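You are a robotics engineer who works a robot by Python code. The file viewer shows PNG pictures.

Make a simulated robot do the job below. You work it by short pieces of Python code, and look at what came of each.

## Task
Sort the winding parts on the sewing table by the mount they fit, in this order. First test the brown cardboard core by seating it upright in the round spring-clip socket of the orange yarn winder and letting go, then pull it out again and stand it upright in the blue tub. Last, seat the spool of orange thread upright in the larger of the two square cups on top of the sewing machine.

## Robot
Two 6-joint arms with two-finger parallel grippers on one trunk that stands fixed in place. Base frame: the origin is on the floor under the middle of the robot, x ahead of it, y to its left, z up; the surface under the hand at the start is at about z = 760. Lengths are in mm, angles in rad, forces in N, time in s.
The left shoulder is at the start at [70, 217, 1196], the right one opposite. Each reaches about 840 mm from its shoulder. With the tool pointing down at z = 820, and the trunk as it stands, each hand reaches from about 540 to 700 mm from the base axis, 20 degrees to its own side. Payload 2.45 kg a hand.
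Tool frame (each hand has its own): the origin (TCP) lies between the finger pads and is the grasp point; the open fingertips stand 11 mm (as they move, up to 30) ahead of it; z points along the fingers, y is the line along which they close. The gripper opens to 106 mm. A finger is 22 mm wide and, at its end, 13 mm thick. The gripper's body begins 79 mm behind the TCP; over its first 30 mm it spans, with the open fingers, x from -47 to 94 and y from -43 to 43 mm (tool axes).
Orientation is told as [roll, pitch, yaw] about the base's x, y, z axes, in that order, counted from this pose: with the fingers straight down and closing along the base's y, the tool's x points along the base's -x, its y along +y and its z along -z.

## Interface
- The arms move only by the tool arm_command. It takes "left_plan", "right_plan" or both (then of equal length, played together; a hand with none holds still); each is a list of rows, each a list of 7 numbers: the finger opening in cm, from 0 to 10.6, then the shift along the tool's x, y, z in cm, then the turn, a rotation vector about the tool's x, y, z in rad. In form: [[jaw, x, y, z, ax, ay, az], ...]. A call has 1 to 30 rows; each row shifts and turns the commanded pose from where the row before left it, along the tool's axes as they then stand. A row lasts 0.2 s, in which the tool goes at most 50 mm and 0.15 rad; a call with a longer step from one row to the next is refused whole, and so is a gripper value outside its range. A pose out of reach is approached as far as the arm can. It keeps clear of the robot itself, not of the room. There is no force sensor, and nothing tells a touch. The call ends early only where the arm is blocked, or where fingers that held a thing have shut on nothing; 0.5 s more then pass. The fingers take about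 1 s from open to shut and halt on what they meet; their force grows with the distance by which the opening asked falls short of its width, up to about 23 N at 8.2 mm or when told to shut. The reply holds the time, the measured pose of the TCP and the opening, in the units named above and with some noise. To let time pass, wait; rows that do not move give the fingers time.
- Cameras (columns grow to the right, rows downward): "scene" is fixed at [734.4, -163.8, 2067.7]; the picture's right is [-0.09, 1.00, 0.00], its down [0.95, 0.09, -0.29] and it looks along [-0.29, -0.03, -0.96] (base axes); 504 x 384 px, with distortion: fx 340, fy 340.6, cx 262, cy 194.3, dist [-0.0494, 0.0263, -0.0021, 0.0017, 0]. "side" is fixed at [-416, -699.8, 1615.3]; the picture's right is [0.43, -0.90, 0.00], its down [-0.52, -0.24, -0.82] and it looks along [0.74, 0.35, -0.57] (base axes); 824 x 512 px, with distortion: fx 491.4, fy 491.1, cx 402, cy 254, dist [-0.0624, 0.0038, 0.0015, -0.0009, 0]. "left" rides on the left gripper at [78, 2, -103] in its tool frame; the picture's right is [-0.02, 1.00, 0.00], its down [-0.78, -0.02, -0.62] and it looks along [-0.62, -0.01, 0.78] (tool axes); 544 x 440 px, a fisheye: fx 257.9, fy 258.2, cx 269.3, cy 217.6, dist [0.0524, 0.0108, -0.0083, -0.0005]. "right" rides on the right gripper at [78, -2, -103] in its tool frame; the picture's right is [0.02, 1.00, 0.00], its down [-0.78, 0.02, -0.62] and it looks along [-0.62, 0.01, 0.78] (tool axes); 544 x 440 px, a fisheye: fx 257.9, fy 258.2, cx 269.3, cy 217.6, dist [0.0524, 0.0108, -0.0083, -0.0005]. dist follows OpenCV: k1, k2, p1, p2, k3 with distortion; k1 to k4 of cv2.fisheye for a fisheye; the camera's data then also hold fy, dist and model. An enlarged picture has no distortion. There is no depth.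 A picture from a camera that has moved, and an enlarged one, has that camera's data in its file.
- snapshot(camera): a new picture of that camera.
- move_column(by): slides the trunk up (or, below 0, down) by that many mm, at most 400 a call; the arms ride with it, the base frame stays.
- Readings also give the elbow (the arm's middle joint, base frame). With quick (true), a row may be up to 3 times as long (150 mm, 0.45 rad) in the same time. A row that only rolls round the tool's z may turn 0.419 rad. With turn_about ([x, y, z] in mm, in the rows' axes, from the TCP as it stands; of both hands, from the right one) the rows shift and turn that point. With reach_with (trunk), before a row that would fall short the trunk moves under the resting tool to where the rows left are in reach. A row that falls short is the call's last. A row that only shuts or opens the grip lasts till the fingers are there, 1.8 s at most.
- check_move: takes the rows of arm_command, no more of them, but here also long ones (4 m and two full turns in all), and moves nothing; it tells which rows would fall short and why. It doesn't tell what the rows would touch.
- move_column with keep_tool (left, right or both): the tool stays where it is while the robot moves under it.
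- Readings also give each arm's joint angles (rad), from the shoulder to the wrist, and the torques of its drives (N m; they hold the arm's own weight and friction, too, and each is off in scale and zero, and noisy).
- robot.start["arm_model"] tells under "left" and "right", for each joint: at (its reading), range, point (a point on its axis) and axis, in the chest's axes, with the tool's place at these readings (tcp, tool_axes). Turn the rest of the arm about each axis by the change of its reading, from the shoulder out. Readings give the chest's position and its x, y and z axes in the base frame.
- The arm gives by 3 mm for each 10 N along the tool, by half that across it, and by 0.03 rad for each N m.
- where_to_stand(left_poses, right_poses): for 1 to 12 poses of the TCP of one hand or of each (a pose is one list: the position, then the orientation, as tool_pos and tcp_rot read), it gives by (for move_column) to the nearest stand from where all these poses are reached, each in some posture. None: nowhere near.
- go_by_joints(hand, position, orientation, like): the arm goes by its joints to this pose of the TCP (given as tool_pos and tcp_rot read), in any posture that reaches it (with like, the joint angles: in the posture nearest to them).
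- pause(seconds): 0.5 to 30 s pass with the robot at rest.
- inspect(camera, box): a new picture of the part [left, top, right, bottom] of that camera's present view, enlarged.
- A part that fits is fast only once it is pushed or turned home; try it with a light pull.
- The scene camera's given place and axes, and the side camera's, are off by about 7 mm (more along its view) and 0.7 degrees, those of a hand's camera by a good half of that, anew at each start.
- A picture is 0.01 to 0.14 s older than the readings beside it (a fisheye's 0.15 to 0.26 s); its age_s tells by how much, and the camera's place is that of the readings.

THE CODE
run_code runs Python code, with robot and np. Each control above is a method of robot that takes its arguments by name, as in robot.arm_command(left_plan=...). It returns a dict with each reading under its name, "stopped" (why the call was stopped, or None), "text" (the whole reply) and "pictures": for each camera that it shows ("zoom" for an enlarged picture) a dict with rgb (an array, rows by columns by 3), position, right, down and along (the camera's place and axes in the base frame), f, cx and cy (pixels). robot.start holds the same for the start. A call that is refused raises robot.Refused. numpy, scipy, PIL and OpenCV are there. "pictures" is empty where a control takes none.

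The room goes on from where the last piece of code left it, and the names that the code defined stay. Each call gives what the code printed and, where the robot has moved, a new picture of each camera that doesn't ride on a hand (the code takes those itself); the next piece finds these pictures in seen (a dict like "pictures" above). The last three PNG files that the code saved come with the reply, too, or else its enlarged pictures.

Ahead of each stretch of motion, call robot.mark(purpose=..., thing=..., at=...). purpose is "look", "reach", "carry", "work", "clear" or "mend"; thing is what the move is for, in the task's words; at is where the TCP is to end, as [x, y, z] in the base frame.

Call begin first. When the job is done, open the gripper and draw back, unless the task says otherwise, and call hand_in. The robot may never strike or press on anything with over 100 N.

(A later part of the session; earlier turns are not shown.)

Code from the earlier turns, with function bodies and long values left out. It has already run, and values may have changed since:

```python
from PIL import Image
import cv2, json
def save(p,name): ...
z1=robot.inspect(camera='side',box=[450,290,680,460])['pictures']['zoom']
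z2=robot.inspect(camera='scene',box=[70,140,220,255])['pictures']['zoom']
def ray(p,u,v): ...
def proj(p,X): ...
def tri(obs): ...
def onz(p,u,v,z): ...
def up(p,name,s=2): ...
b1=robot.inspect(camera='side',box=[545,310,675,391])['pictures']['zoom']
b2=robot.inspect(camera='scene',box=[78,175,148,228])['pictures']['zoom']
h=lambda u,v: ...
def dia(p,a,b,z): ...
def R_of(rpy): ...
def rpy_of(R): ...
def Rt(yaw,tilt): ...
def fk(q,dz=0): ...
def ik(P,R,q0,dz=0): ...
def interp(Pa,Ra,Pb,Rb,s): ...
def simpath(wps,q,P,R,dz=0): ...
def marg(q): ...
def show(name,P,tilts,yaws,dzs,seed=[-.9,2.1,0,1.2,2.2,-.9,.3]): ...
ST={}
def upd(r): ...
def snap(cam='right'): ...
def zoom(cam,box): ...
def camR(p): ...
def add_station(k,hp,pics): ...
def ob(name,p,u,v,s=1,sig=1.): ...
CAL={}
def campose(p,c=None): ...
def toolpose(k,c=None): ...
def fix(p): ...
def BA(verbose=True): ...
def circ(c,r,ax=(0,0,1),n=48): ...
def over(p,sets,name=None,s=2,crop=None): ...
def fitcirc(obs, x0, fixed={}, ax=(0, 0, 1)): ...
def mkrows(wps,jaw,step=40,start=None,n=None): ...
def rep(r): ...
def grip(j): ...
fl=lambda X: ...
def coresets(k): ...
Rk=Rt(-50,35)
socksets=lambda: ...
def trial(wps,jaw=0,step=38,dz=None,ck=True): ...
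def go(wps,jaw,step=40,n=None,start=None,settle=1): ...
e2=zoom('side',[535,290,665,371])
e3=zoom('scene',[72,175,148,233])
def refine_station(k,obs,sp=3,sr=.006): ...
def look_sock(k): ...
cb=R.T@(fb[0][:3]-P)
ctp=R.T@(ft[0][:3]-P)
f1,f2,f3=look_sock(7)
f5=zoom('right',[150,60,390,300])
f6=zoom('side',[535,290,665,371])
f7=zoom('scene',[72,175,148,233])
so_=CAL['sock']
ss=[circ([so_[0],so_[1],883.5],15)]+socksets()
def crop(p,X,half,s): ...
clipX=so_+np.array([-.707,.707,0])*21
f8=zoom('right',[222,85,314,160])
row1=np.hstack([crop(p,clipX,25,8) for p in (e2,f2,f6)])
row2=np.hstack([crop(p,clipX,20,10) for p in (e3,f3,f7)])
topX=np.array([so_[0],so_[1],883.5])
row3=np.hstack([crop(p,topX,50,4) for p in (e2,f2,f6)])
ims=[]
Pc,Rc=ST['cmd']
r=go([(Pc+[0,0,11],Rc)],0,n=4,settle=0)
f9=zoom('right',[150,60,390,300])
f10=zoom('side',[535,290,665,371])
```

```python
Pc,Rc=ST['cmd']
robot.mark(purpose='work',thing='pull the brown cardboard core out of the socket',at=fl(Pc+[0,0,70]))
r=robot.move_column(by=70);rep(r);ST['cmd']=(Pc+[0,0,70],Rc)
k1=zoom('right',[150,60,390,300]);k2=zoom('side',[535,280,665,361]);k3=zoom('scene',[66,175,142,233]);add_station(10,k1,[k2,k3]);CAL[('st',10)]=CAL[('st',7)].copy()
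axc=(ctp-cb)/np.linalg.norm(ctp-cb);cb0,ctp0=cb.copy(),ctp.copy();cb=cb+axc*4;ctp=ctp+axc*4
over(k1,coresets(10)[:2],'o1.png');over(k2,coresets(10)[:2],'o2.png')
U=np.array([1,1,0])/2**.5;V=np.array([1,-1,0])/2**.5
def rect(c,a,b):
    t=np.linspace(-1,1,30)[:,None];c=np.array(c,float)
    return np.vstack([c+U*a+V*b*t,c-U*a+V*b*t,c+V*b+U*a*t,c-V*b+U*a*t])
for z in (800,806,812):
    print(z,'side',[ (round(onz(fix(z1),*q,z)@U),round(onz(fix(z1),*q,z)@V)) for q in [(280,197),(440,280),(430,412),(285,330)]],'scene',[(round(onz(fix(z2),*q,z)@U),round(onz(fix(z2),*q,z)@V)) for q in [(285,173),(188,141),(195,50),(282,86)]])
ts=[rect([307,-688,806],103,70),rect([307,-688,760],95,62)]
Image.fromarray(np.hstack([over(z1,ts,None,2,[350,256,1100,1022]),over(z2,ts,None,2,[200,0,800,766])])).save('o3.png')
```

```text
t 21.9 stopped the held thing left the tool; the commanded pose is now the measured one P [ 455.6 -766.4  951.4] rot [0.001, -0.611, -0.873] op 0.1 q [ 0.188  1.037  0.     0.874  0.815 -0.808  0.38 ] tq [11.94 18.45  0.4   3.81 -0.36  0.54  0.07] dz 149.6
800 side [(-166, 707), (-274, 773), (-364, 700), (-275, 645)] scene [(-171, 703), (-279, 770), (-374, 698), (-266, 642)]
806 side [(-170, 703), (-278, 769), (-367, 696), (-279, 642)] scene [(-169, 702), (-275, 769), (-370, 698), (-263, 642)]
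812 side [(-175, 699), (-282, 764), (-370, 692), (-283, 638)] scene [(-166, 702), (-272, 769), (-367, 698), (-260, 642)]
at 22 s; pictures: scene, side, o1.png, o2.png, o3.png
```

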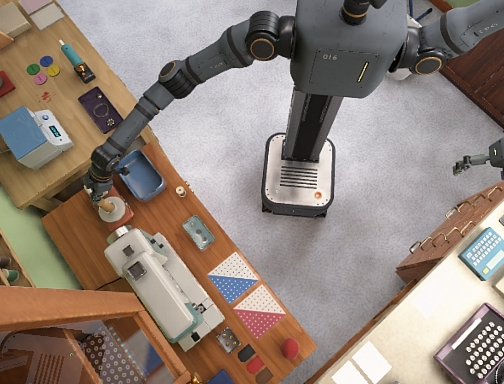

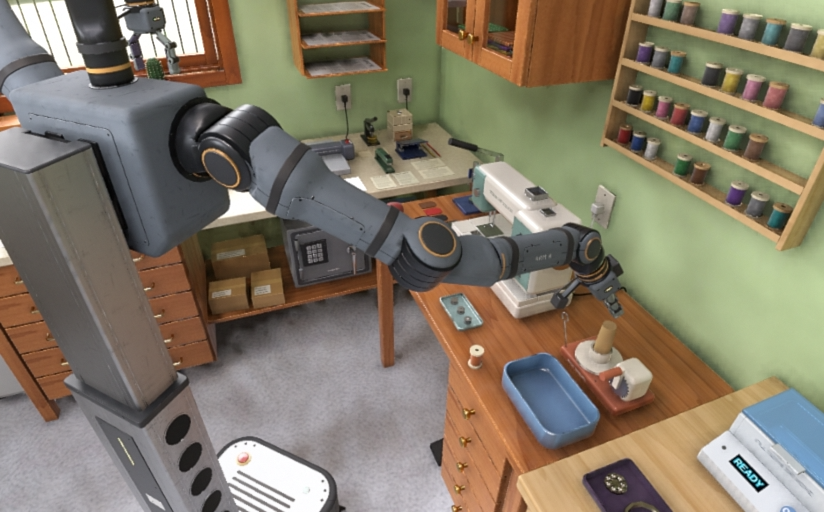

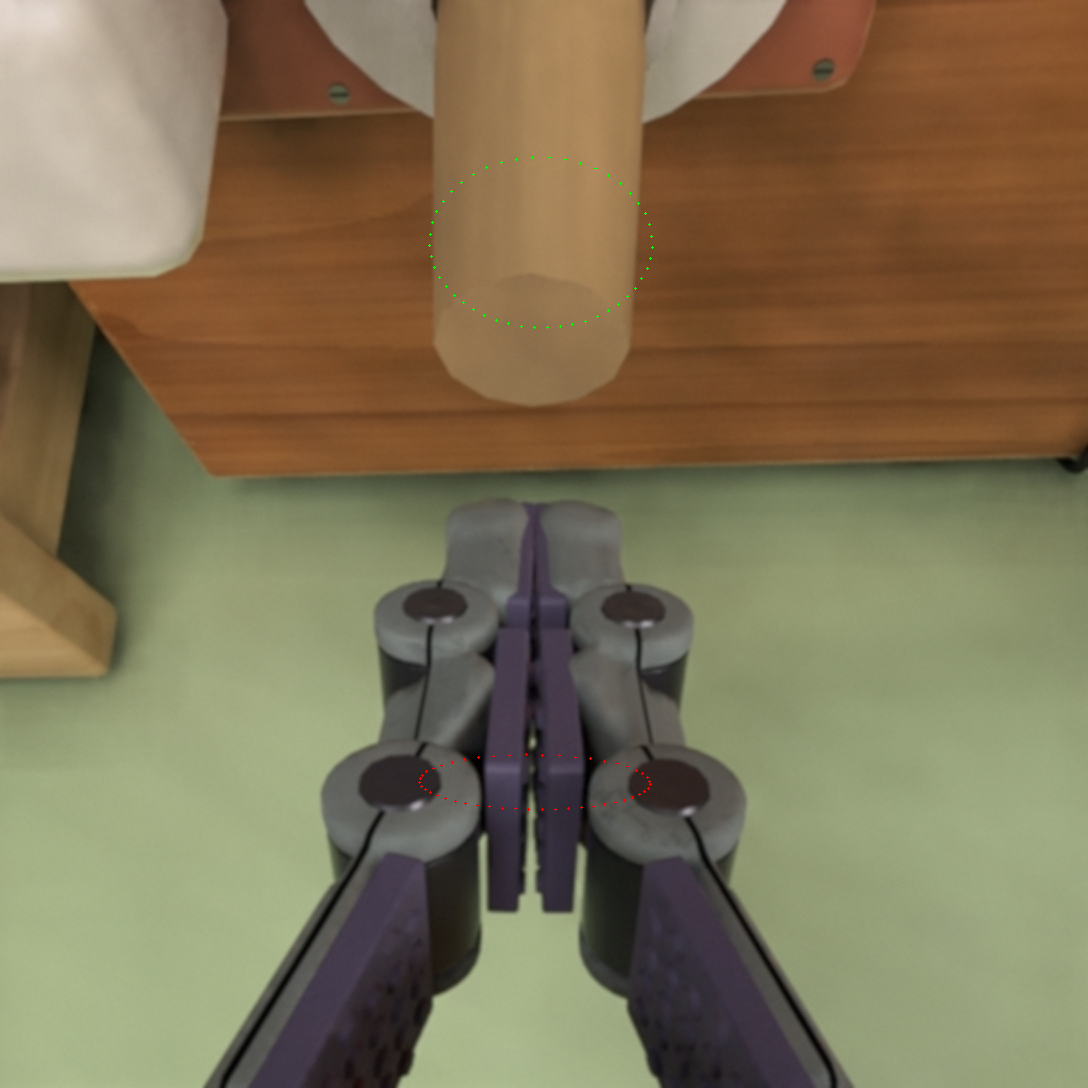

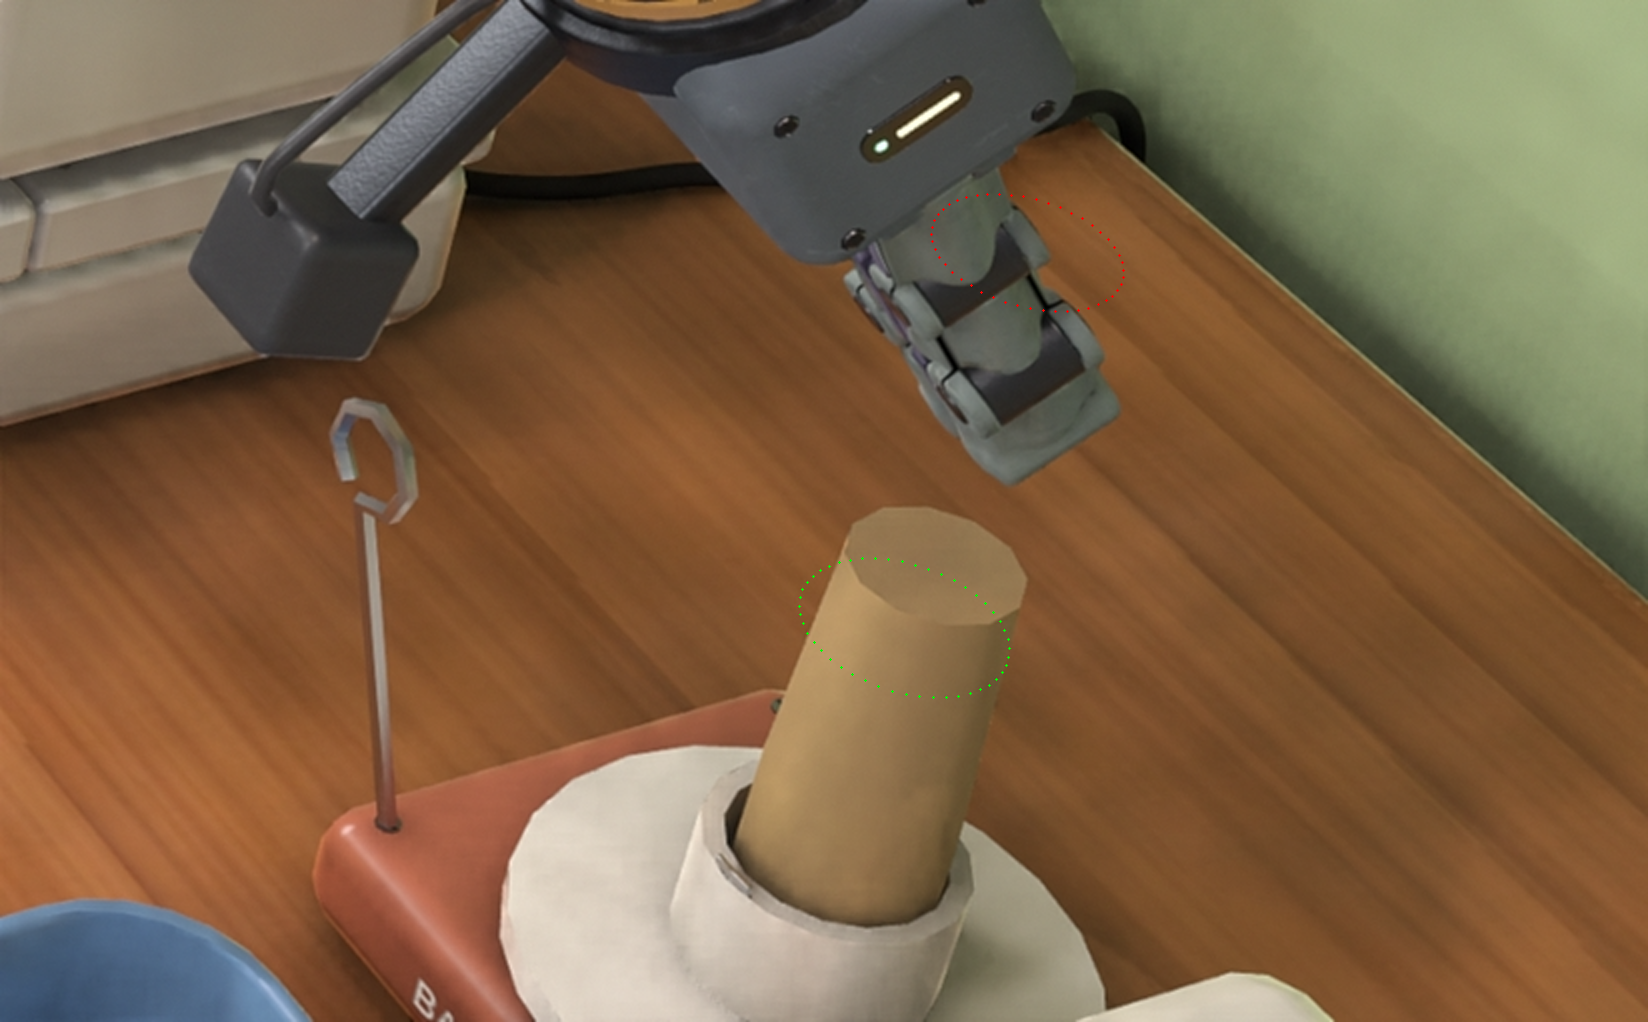

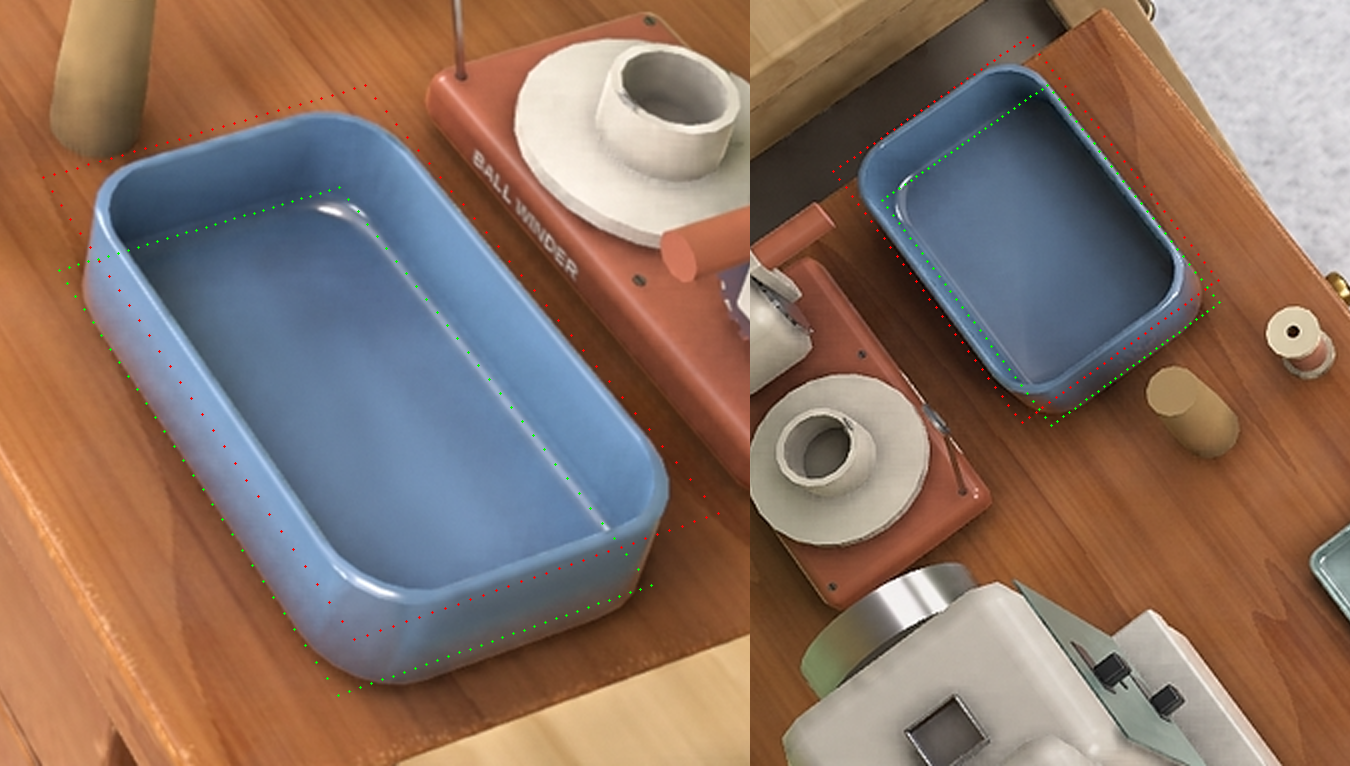

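```python
ST['cmd']=(ST['P'],ST['R'])
k4=zoom('right',[205,20,335,125]);k4['st']=10;up(k4,'o1.png')
k5=zoom('side',[535,300,665,381]);k5['st']=10
over(k5,[circ(topX,15)]+socksets()+[np.array([CAL[n] for n in ('scr1','scr2','scr3','wfoot')])],'o2.png')
over(k3,[circ(topX,15)]+socksets()+[np.array([CAL[n] for n in ('scr1','scr2','scr3','wfoot')])],'o3.png',4,[500,400,1700,1500])
```

```text
at 22 s; pictures: o1.png, o2.png, o3.png
```

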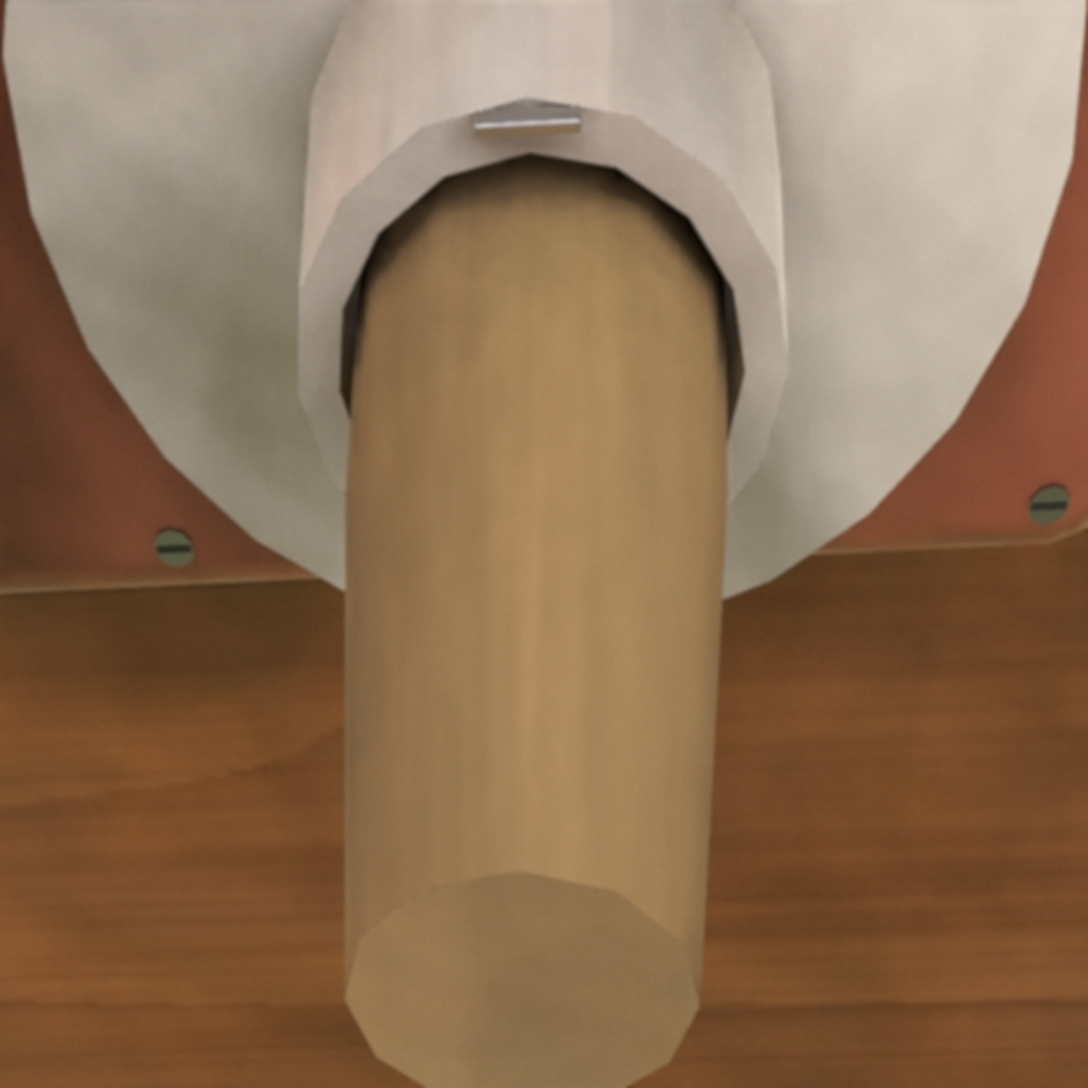

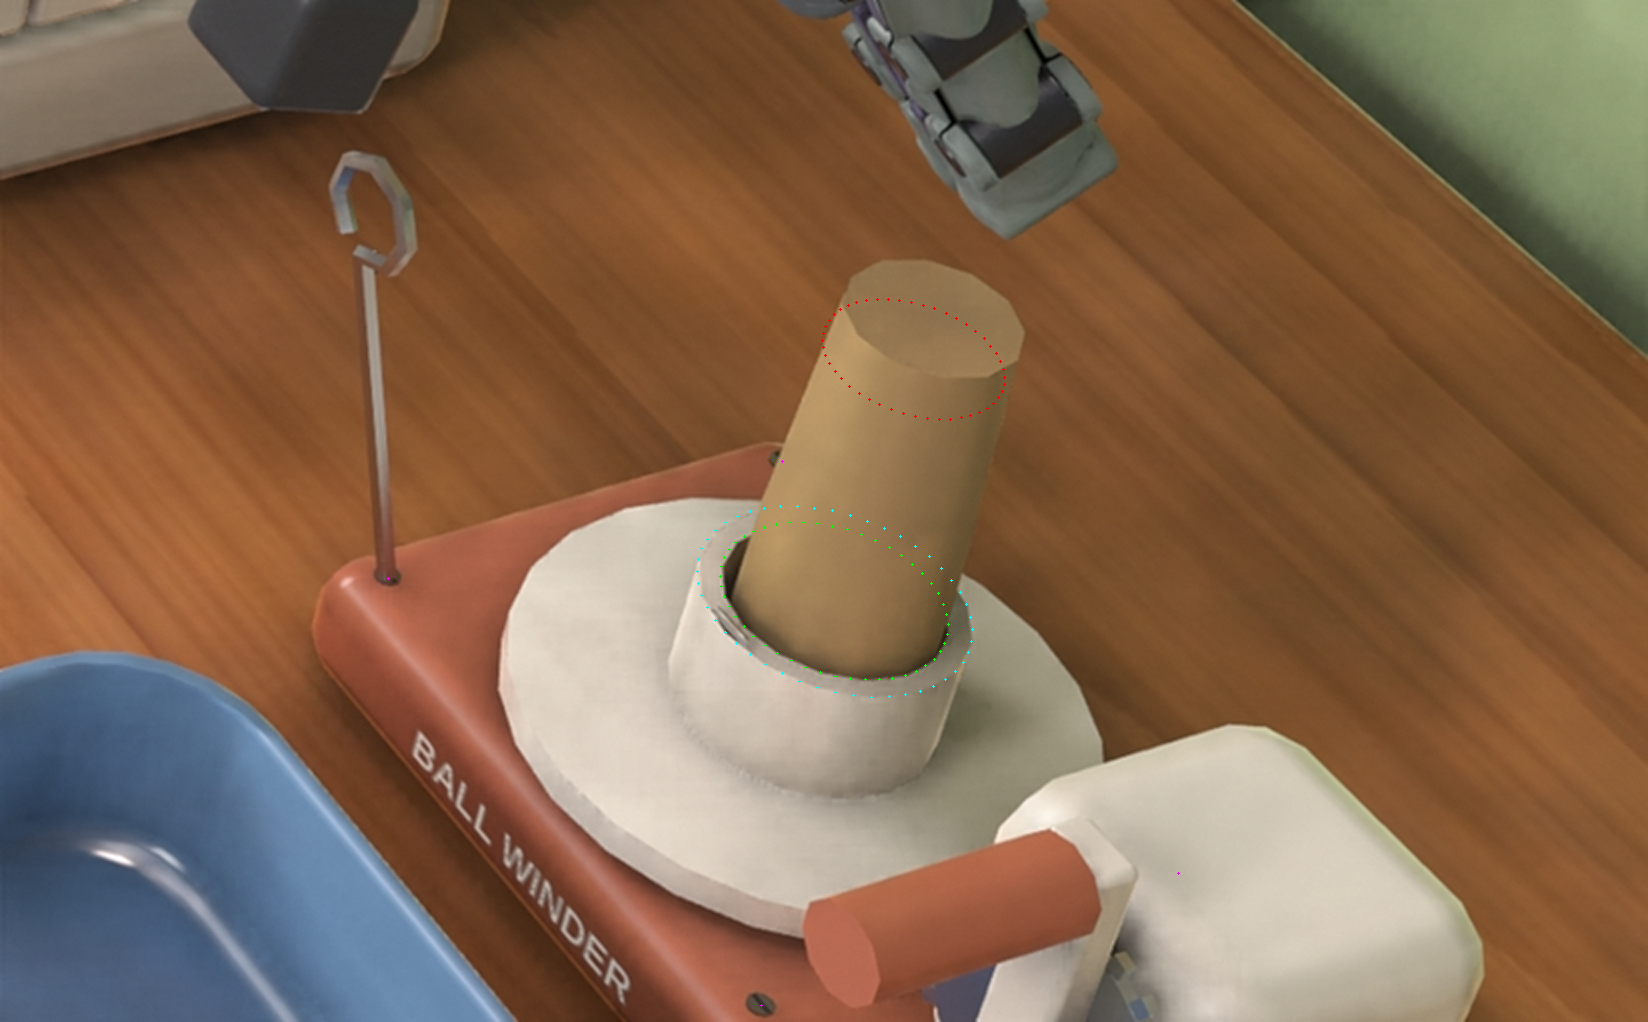

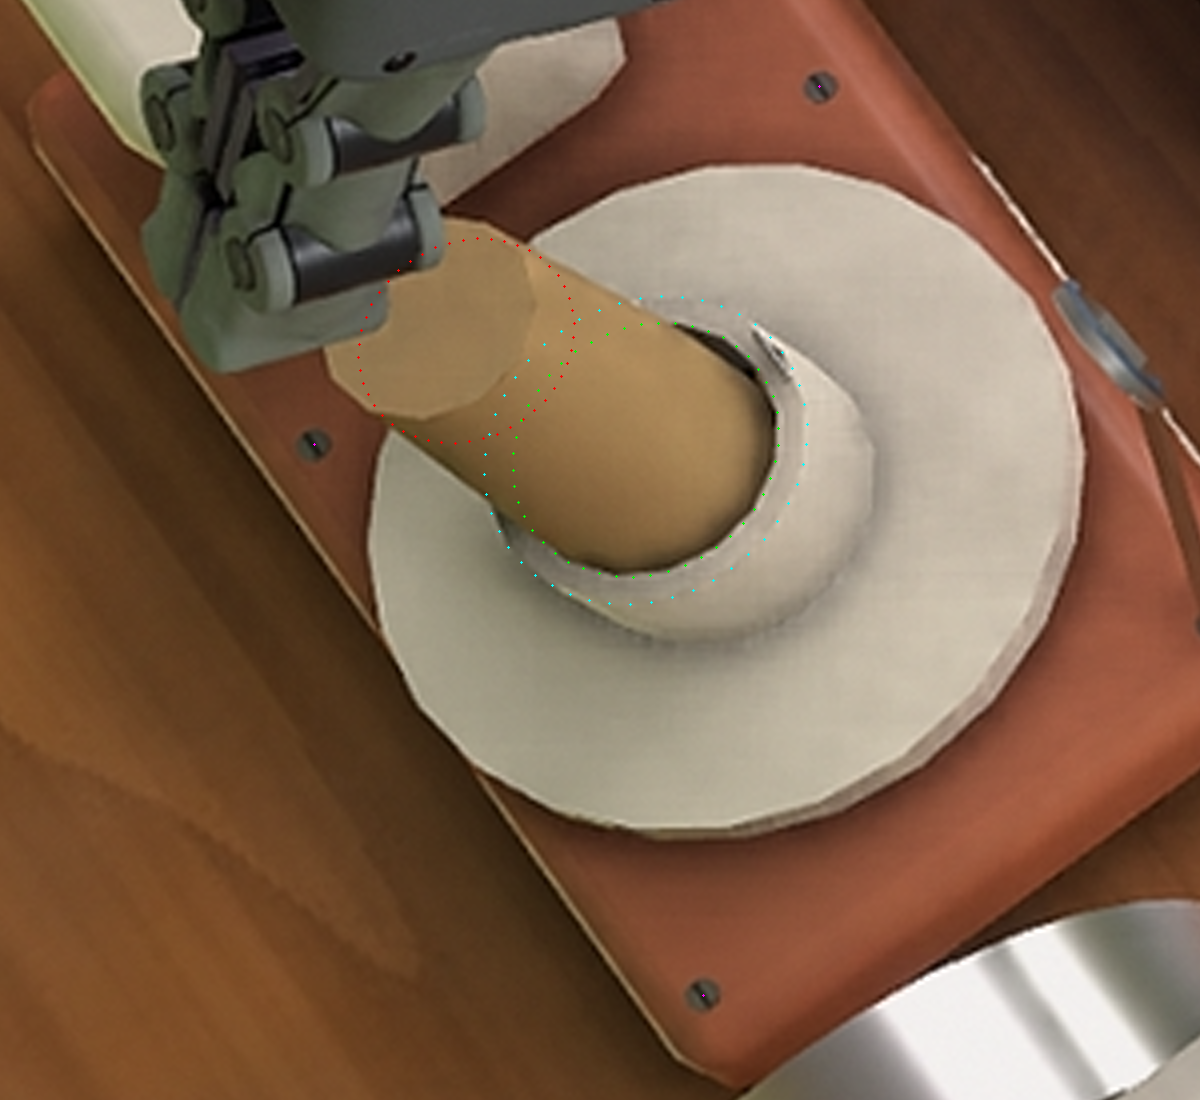

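```python
inner10=[(343,307),(379,233),(447,177),(530,153),(617,168),(689,218),(734,291),(744,373),(340,390)]
fi=fitcirc([(k4,inner10,2)],[459,-772,824,19],{2:824});print(fi)
refine_station(10,[('sock',k4,*proj(fix(k4),fi[0][:3])[0],1),('scr2',k4,*h(1049,504),1),('scr3',k4,*h(174,548),1)])
tp=fitcirc([(k4,[(346,1001),(362,940),(427,889),(521,871),(618,891),(682,944),(699,1006),(670,1061),(376,1058)],2),(k5,[(842,305),(851,277),(881,261),(924,261),(970,276),(1006,303),(1024,333),(1017,361),(988,377),(943,377),(897,362),(860,335)],2),(k3,[(u+500,v+400) for u,v in [(327,358),(365,403),(420,418),(478,401),(520,356),(534,300),(515,248),(470,220)]],4)],[459,-772,892,15]);print(tp)
print('f9 top',fitcirc([(f10,[(908,391),(960,401),(1000,428),(1017,458),(1011,486)],2)],[460,-772,890,15],{3:15,0:459.5}))
print(toolpose(10)[0],ST['P'])
print(r['text'])
```

```text
(array([ 460.2, -772. ,  824. ,   19.5]), np.float64(0.04))
station 10 [-1.1938e+00  5.6800e-01  8.2300e-02  2.9000e-03  3.6000e-03  2.0000e-04] [ 0.2  0.2 -0.  -0.2 -0.3 -0.1 -0.4  0.2  0.   0.5  0.6  0. ]
(array([ 459.1, -772.5,  893.8,   14.8]), np.float64(0.2))
f9 top (array([ 459.5, -771.8,  891.8,   15. ]), np.float64(0.21))
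[ 454.86586115 -765.90622986  951.01399572] [ 455.6 -766.4  951.4]
t: 21.9
left_tool_pos: [401.9, 335.4, 1333.8]
left_tcp_rot: [0.004, 0.003, 0.0]
left_opening: 106.2
left_joint angles: [0.073, 2.555, 0.0, 1.911, 2.541, -1.36, 0.19]
left_joint torques: [6.95, 5.9, -0.08, -7.36, -0.04, 0.05, 0.03]
left_elbow: [79.8, 379.8, 1597.2]
right_tool_pos: [455.6, -766.4, 951.4]
right_tcp_rot: [0.001, -0.611, -0.873]
right_opening: 0.1
right_joint angles: [0.188, 1.037, 0.0, 0.874, 0.815, -0.808, 0.38]
right_joint torques: [11.94, 18.45, 0.4, 3.81, -0.36, 0.54, 0.07]
right_elbow: [124.2, -476.7, 1201.6]
trunk travel left (down, up): [-817.0, 123.0]
chest position: [2.1, -1.9, 1344.9]
chest axes: [[1.0, 0.0, -0.002], [0.0, 1.0, 0.0012], [0.002, -0.0012, 1.0]]
stopped: the held thing left the tool; the commanded pose is now the measured one
at 22 s; pictures: none, as the robot has not moved
```

```python
Pc,Rc=ST['cmd']
P10,R10=toolpose(10)
want=tp[0][:3]-R10@ctp
d=want-P10;print(d)
d[2]-=2
Pg2=Pc+d*[.5,.5,1]
trial([(Pg2,Rk)],5.4,25)
robot.mark(purpose='mend',thing='brown cardboard core',at=fl(Pg2))
rows,poses=mkrows([(Pg2,Rk)],5.4,25,ST['cmd'])
rows=[[5.4,0,0,0,0,0,0]]+rows
assert 'every row' in robot.check_move(right_plan=rows)['text']
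r=robot.arm_command(right_plan=rows);rep(r);ST['cmd']=poses[-1]
k6=zoom('right',[150,60,390,300]);up(k6,'o1.png')
```

```text
[ -0.18941183  -2.13403325 -69.34937044]
[ 456. -767.  943.] [  0. -35. -50.] [ 0.23  1.    0.    0.82  0.79 -0.8   0.34] 0.0
[ 456. -767.  926.] [  0. -35. -50.] [ 0.28  0.96  0.    0.75  0.77 -0.76  0.3 ] 0.0
[ 456. -767.  905.] [  0. -35. -50.] [ 0.36  0.91  0.    0.63  0.74 -0.71  0.22] 0.0
[ 456. -767.  888.] [  0. -35. -50.] [ 0.44  0.87  0.    0.5   0.73 -0.65  0.14] 0.0
[ 456. -767.  880.] [  0. -35. -50.] [ 0.51  0.85  0.    0.4   0.73 -0.61  0.07] 0.0
every row is in reach
t 24.4 stopped None P [ 456.9 -767.9  880.4] rot [-0.001, -0.61, -0.871] op 53.8 q [ 0.475  0.859  0.     0.44   0.742 -0.623  0.093] tq [13.71 15.94  0.67  4.77 -0.19  0.56  0.07] dz 149.7
at 24 s; pictures: scene, side, o1.png
```

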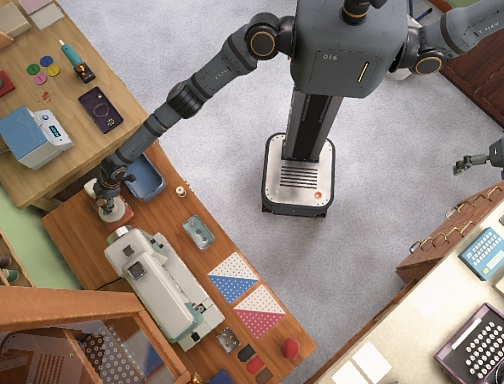

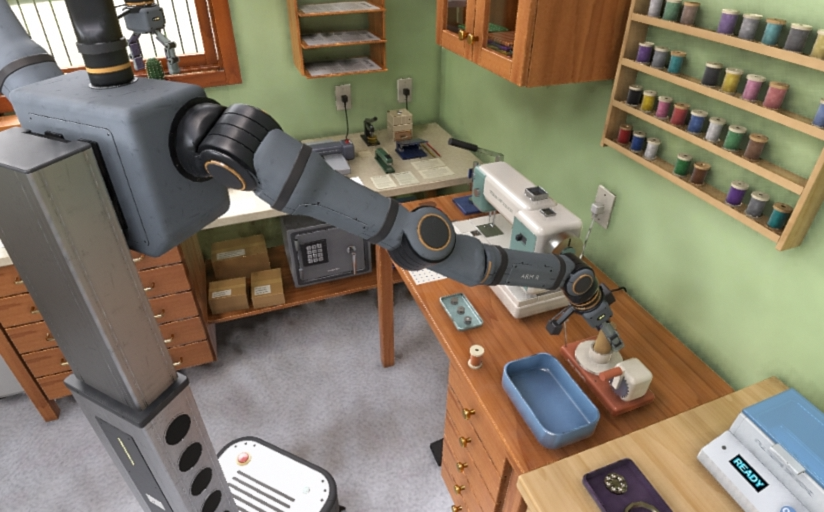

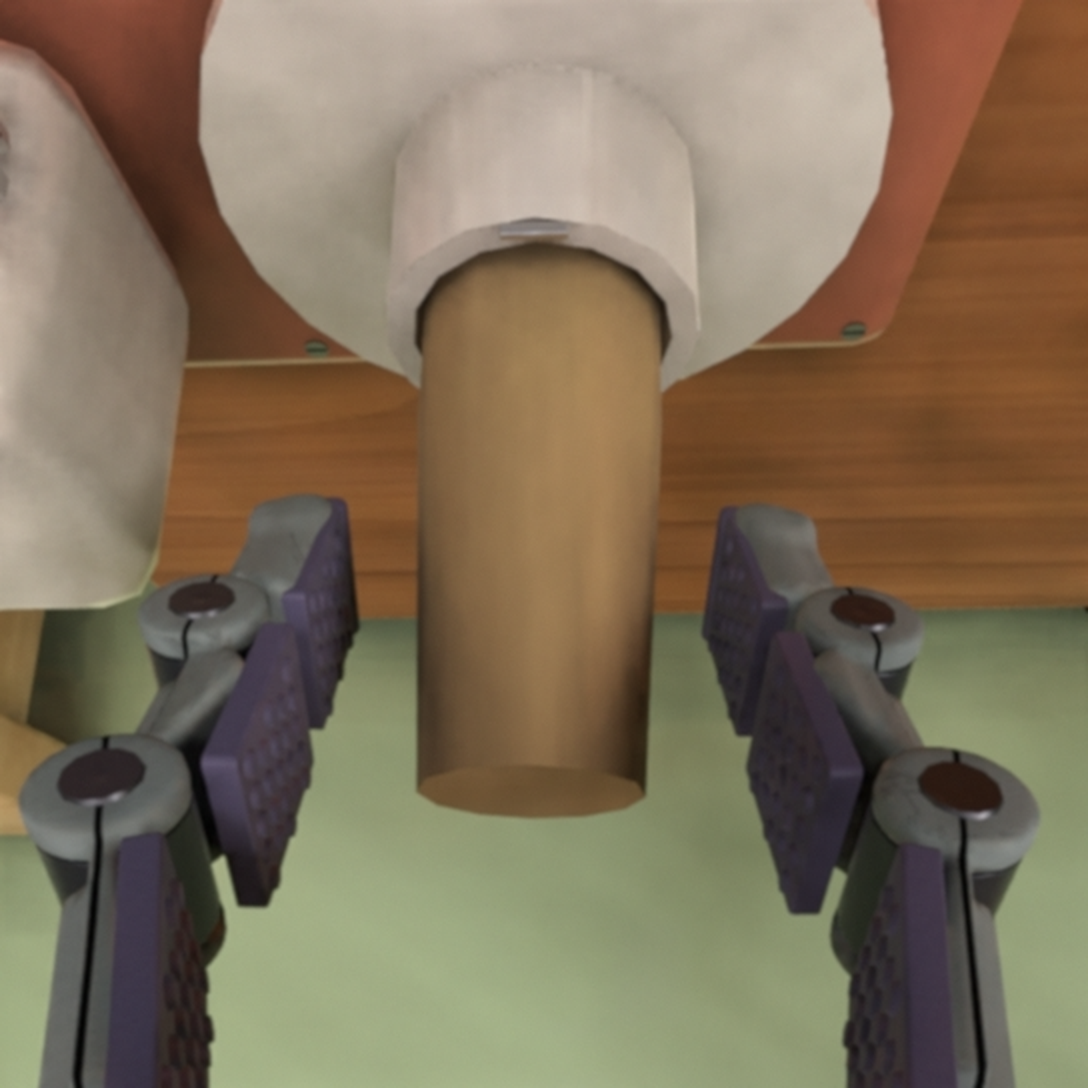

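```python
Pc,Rc=ST['cmd']
grip(0)
robot.mark(purpose='work',thing='pull the brown cardboard core out of the socket',at=fl(Pc+[0,0,34]))
r=go([(Pc+[0,0,12],Rc)],0,n=5,settle=0)
k7=zoom('right',[150,60,390,300]);up(k7,'o1.png')
k8=zoom('side',[535,290,665,371]);over(k8,[circ(tp[0][:3],15)]+socksets(),'o2.png',1)
```

```text
t 25.6 stopped None P [ 455.9 -767.8  878.7] rot [-0.006, -0.613, -0.868] op 31.9 q [ 0.471  0.857  0.     0.442  0.731 -0.618  0.101] tq [14.03 16.82  0.65  4.93 -0.12  0.7   0.  ] dz 149.7
t 27.0 stopped None P [ 456.9 -767.   891.6] rot [-0.006, -0.613, -0.868] op 31.9 q [ 0.379  0.89   0.     0.576  0.737 -0.668  0.19 ] tq [12.06 17.93  0.43  4.97 -0.1   0.53  0.  ] dz 149.7
  err [ 1.4  0.5 -0.5] [-0.005  0.002  0.001]
at 27 s; pictures: scene, side, o1.png, o2.png
```

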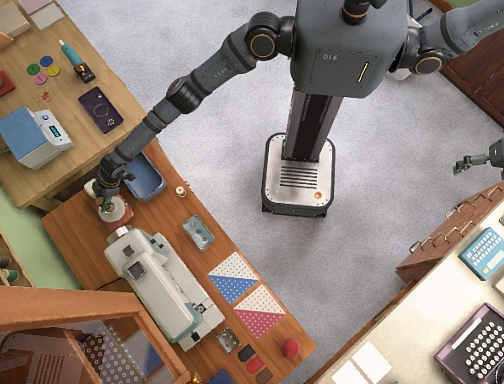

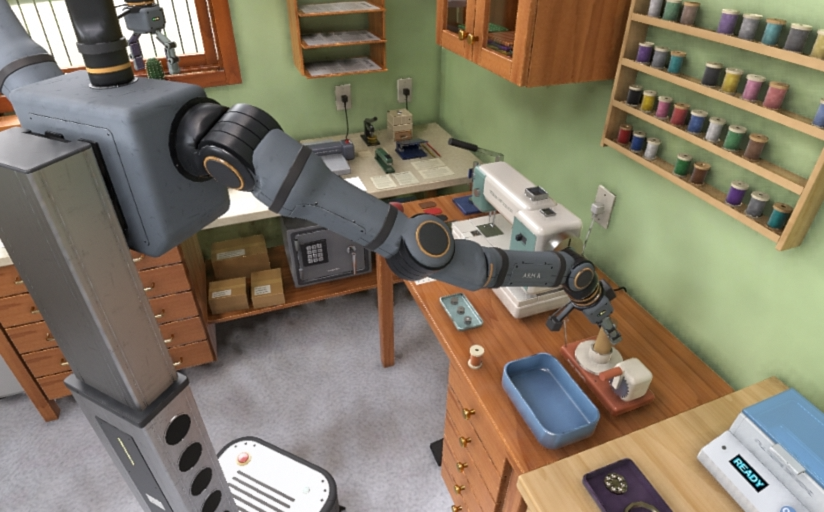

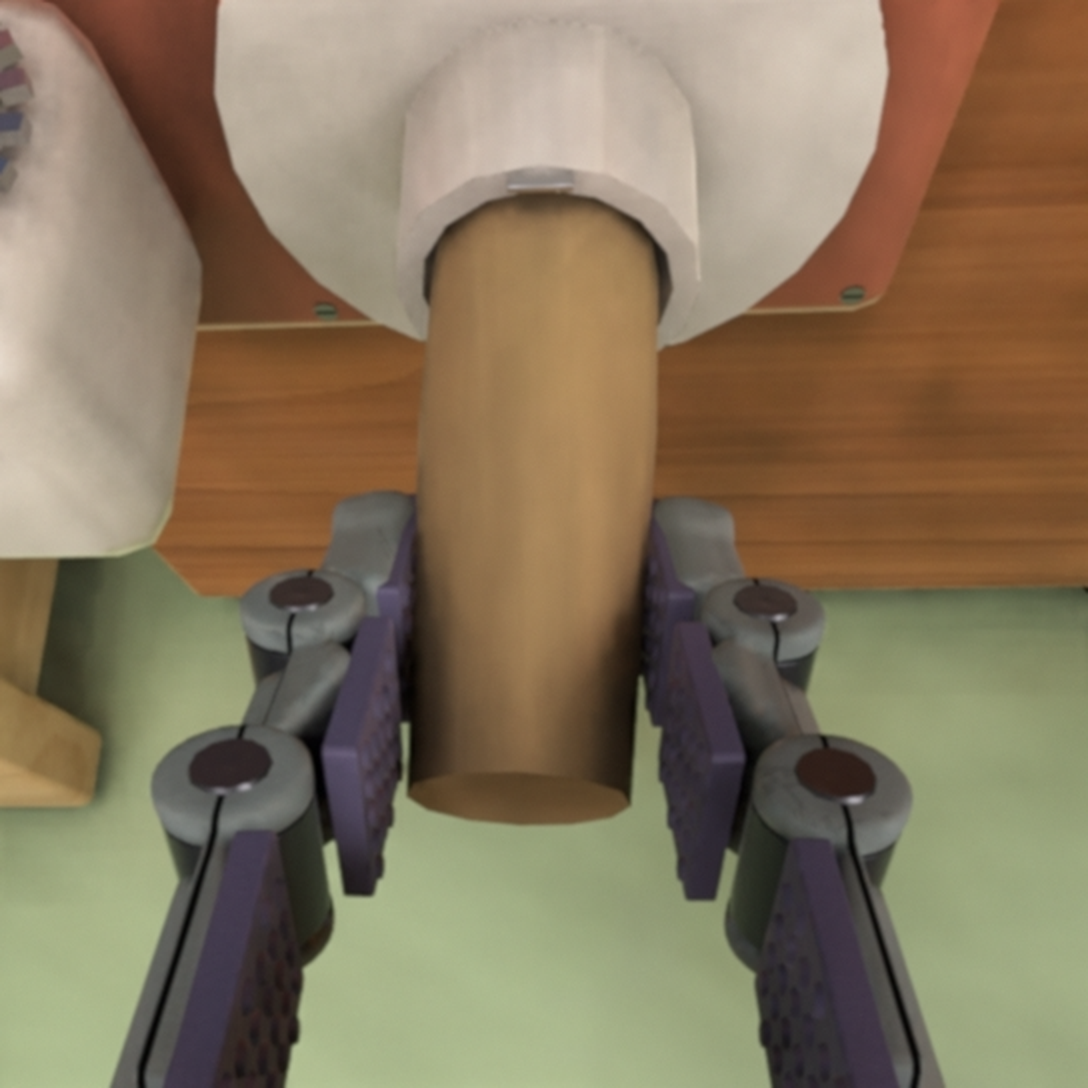

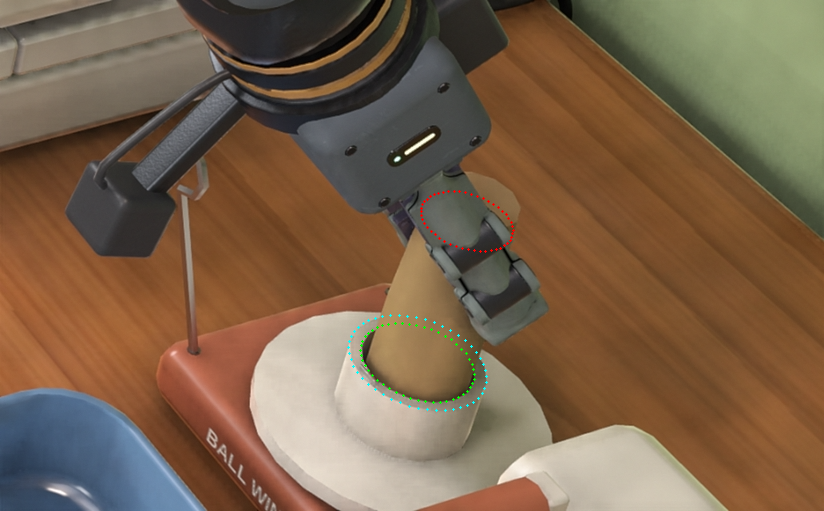

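```python
Pc,Rc=ST['cmd']
Rtub=Rt(-72,35)
Ptub=np.array([320,-677,776.])-Rtub@cb
w=[(Pc+[0,0,20],Rc),([400,-728,918],Rt(-62,35)),([Ptub[0]+10,Ptub[1]-7,893],Rtub),(Ptub,Rtub)]
trial(w,0,25)
```

```text
[ 456. -767.  904.] [  0. -35. -50.] [ 0.36  0.91  0.    0.62  0.74 -0.7   0.21] 0.0
[ 454. -766.  914.] [  0. -35. -52.] [ 0.31  0.93  0.    0.7   0.72 -0.74  0.31] 0.0
[ 437. -754.  916.] [  0. -35. -56.] [ 0.11  0.99  0.    0.91  0.7  -0.78  0.58] 0.0
[ 412. -736.  918.] [ -0. -35. -60.] [-0.12  1.09  0.    1.12  0.7  -0.8   0.89] 0.0
[ 390. -721.  917.] [  0. -35. -63.] [-0.3   1.19  0.    1.26  0.69 -0.8   1.13] 0.0
[ 368. -706.  913.] [  0. -35. -66.] [-0.51  1.31  0.    1.38  0.7  -0.76  1.4 ] 0.0
[ 347. -691.  906.] [ -0. -35. -69.] [-0.74  1.47  0.    1.47  0.68 -0.7   1.72] 0.0
[ 331. -680.  897.] [  0. -35. -71.] [-0.89  1.57  0.    1.51  0.64 -0.67  1.95] 0.0
[ 323. -674.  882.] [  0. -35. -72.] [-1.14  1.79  0.    1.51  0.59 -0.56  2.32] 0.0
[ 318. -671.  861.] [  0. -35. -72.] [-1.34  1.95  0.    1.46  0.49 -0.48  2.64] 0.0
[ 318. -671.  850.] [  0. -35. -72.] [-1.43  2.02  0.    1.43  0.44 -0.45  2.79] 0.0
right hand would fall short: row 8 (row 8: the arm can't take that pose from this posture; short by 15.0 mm and 0.035 rad; another posture of the arm reaches the last pose; with reach_with the robot looks for a place from which the rows are in reach)
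at 27 s; pictures: scene, side
```

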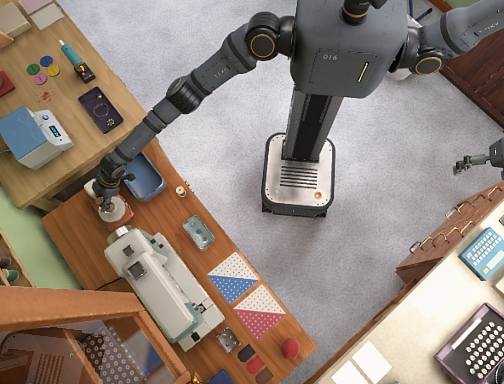

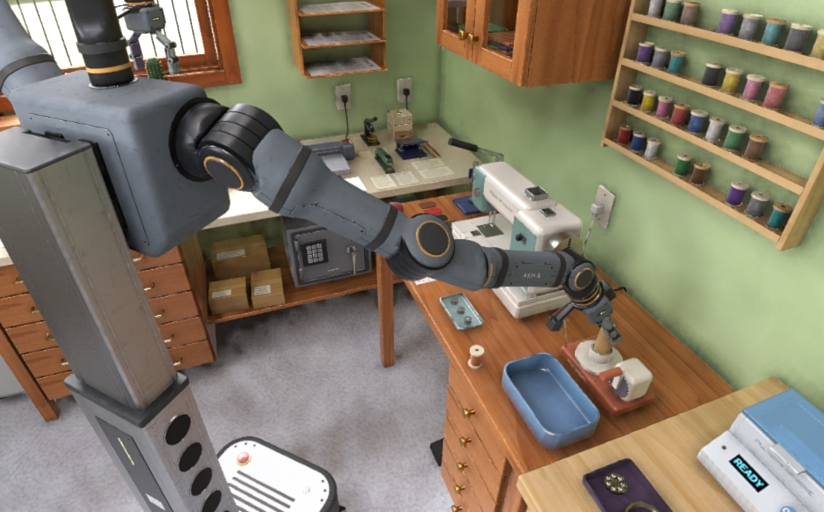

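```python
Rtub=Rt(-88,35)
Ptub=np.array([329,-668,774.])-Rtub@cb
w=[(Pc+[0,0,21],Rc),([402,-724,916],Rt(-68,35)),([Ptub[0]+14,Ptub[1]-10,888],Rt(-86,35)),(Ptub,Rtub)]
trial(w,0,25)
rows,poses=mkrows(w,0,25,ST['cmd']);q=ST['q'];mx=0
for P,R in poses:
    q,e=ik(P,R,q,ST['dz']);mx=max(mx,q[1])
if mx<1.3:
    robot.mark(purpose='carry',thing='brown cardboard core to the blue tub',at=fl(Ptub))
    r=go(w,0,25)
    m1=zoom('right',[150,60,390,300]);m2=zoom('side',[480,320,620,407]);m3=zoom('scene',[105,145,181,203]);add_station(11,m1,[m2,m3])
    over(m1,coresets(11),'o1.png');over(m2,coresets(11),'o2.png');over(m3,coresets(11),'o3.png')
```

```text
[ 456. -767.  904.] [  0. -35. -50.] [ 0.36  0.91  0.    0.62  0.74 -0.7   0.22] 0.0
[ 455. -767.  914.] [  0. -35. -51.] [ 0.32  0.93  0.    0.69  0.72 -0.74  0.3 ] 0.0
[ 447. -761.  915.] [  0. -35. -55.] [ 0.24  0.95  0.    0.8   0.67 -0.78  0.49] 0.0
[ 433. -750.  916.] [  0. -35. -60.] [ 0.1   0.99  0.    0.94  0.63 -0.82  0.71] 0.0
[ 417. -737.  916.] [  0. -35. -64.] [-0.03  1.04  0.    1.08  0.61 -0.86  0.92] 0.0
[ 402. -724.  916.] [ -0. -35. -68.] [-0.14  1.08  0.    1.19  0.59 -0.91  1.11] 0.0
[ 388. -712.  914.] [  0. -35. -72.] [-0.22  1.11  0.    1.27  0.57 -0.95  1.27] 0.0
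[ 373. -698.  909.] [  0. -35. -76.] [-0.3   1.14  0.    1.35  0.55 -1.    1.42] 0.0
[ 359. -685.  902.] [  0. -35. -80.] [-0.35  1.14  0.    1.4   0.52 -1.05  1.55] 0.0
[ 346. -674.  892.] [  0. -35. -84.] [-0.36  1.11  0.    1.43  0.49 -1.1   1.64] 0.0
[ 337. -667.  878.] [ -0. -35. -87.] [-0.35  1.06  0.    1.43  0.44 -1.12  1.67] 0.0
[ 331. -663.  858.] [ -0. -35. -88.] [-0.32  0.99  0.    1.39  0.37 -1.11  1.66] 0.0
[ 328. -661.  848.] [  0. -35. -88.] [-0.31  0.95  0.    1.36  0.34 -1.1   1.65] 0.0
every row is in reach
t 30.3 stopped None P [ 328.6 -662.   846.5] rot [0.004, -0.608, -1.536] op 31.9 q [-0.321  0.96   0.     1.372  0.346 -1.094  1.662] tq [ 6.64 14.1   0.53  2.9  -0.86 -0.12  0.02] dz 150.9
  err [ 0.2 -0.7 -1. ] [ 0.003 -0.003  0.002]
at 30 s; pictures: scene, side, o1.png, o2.png, o3.png
```

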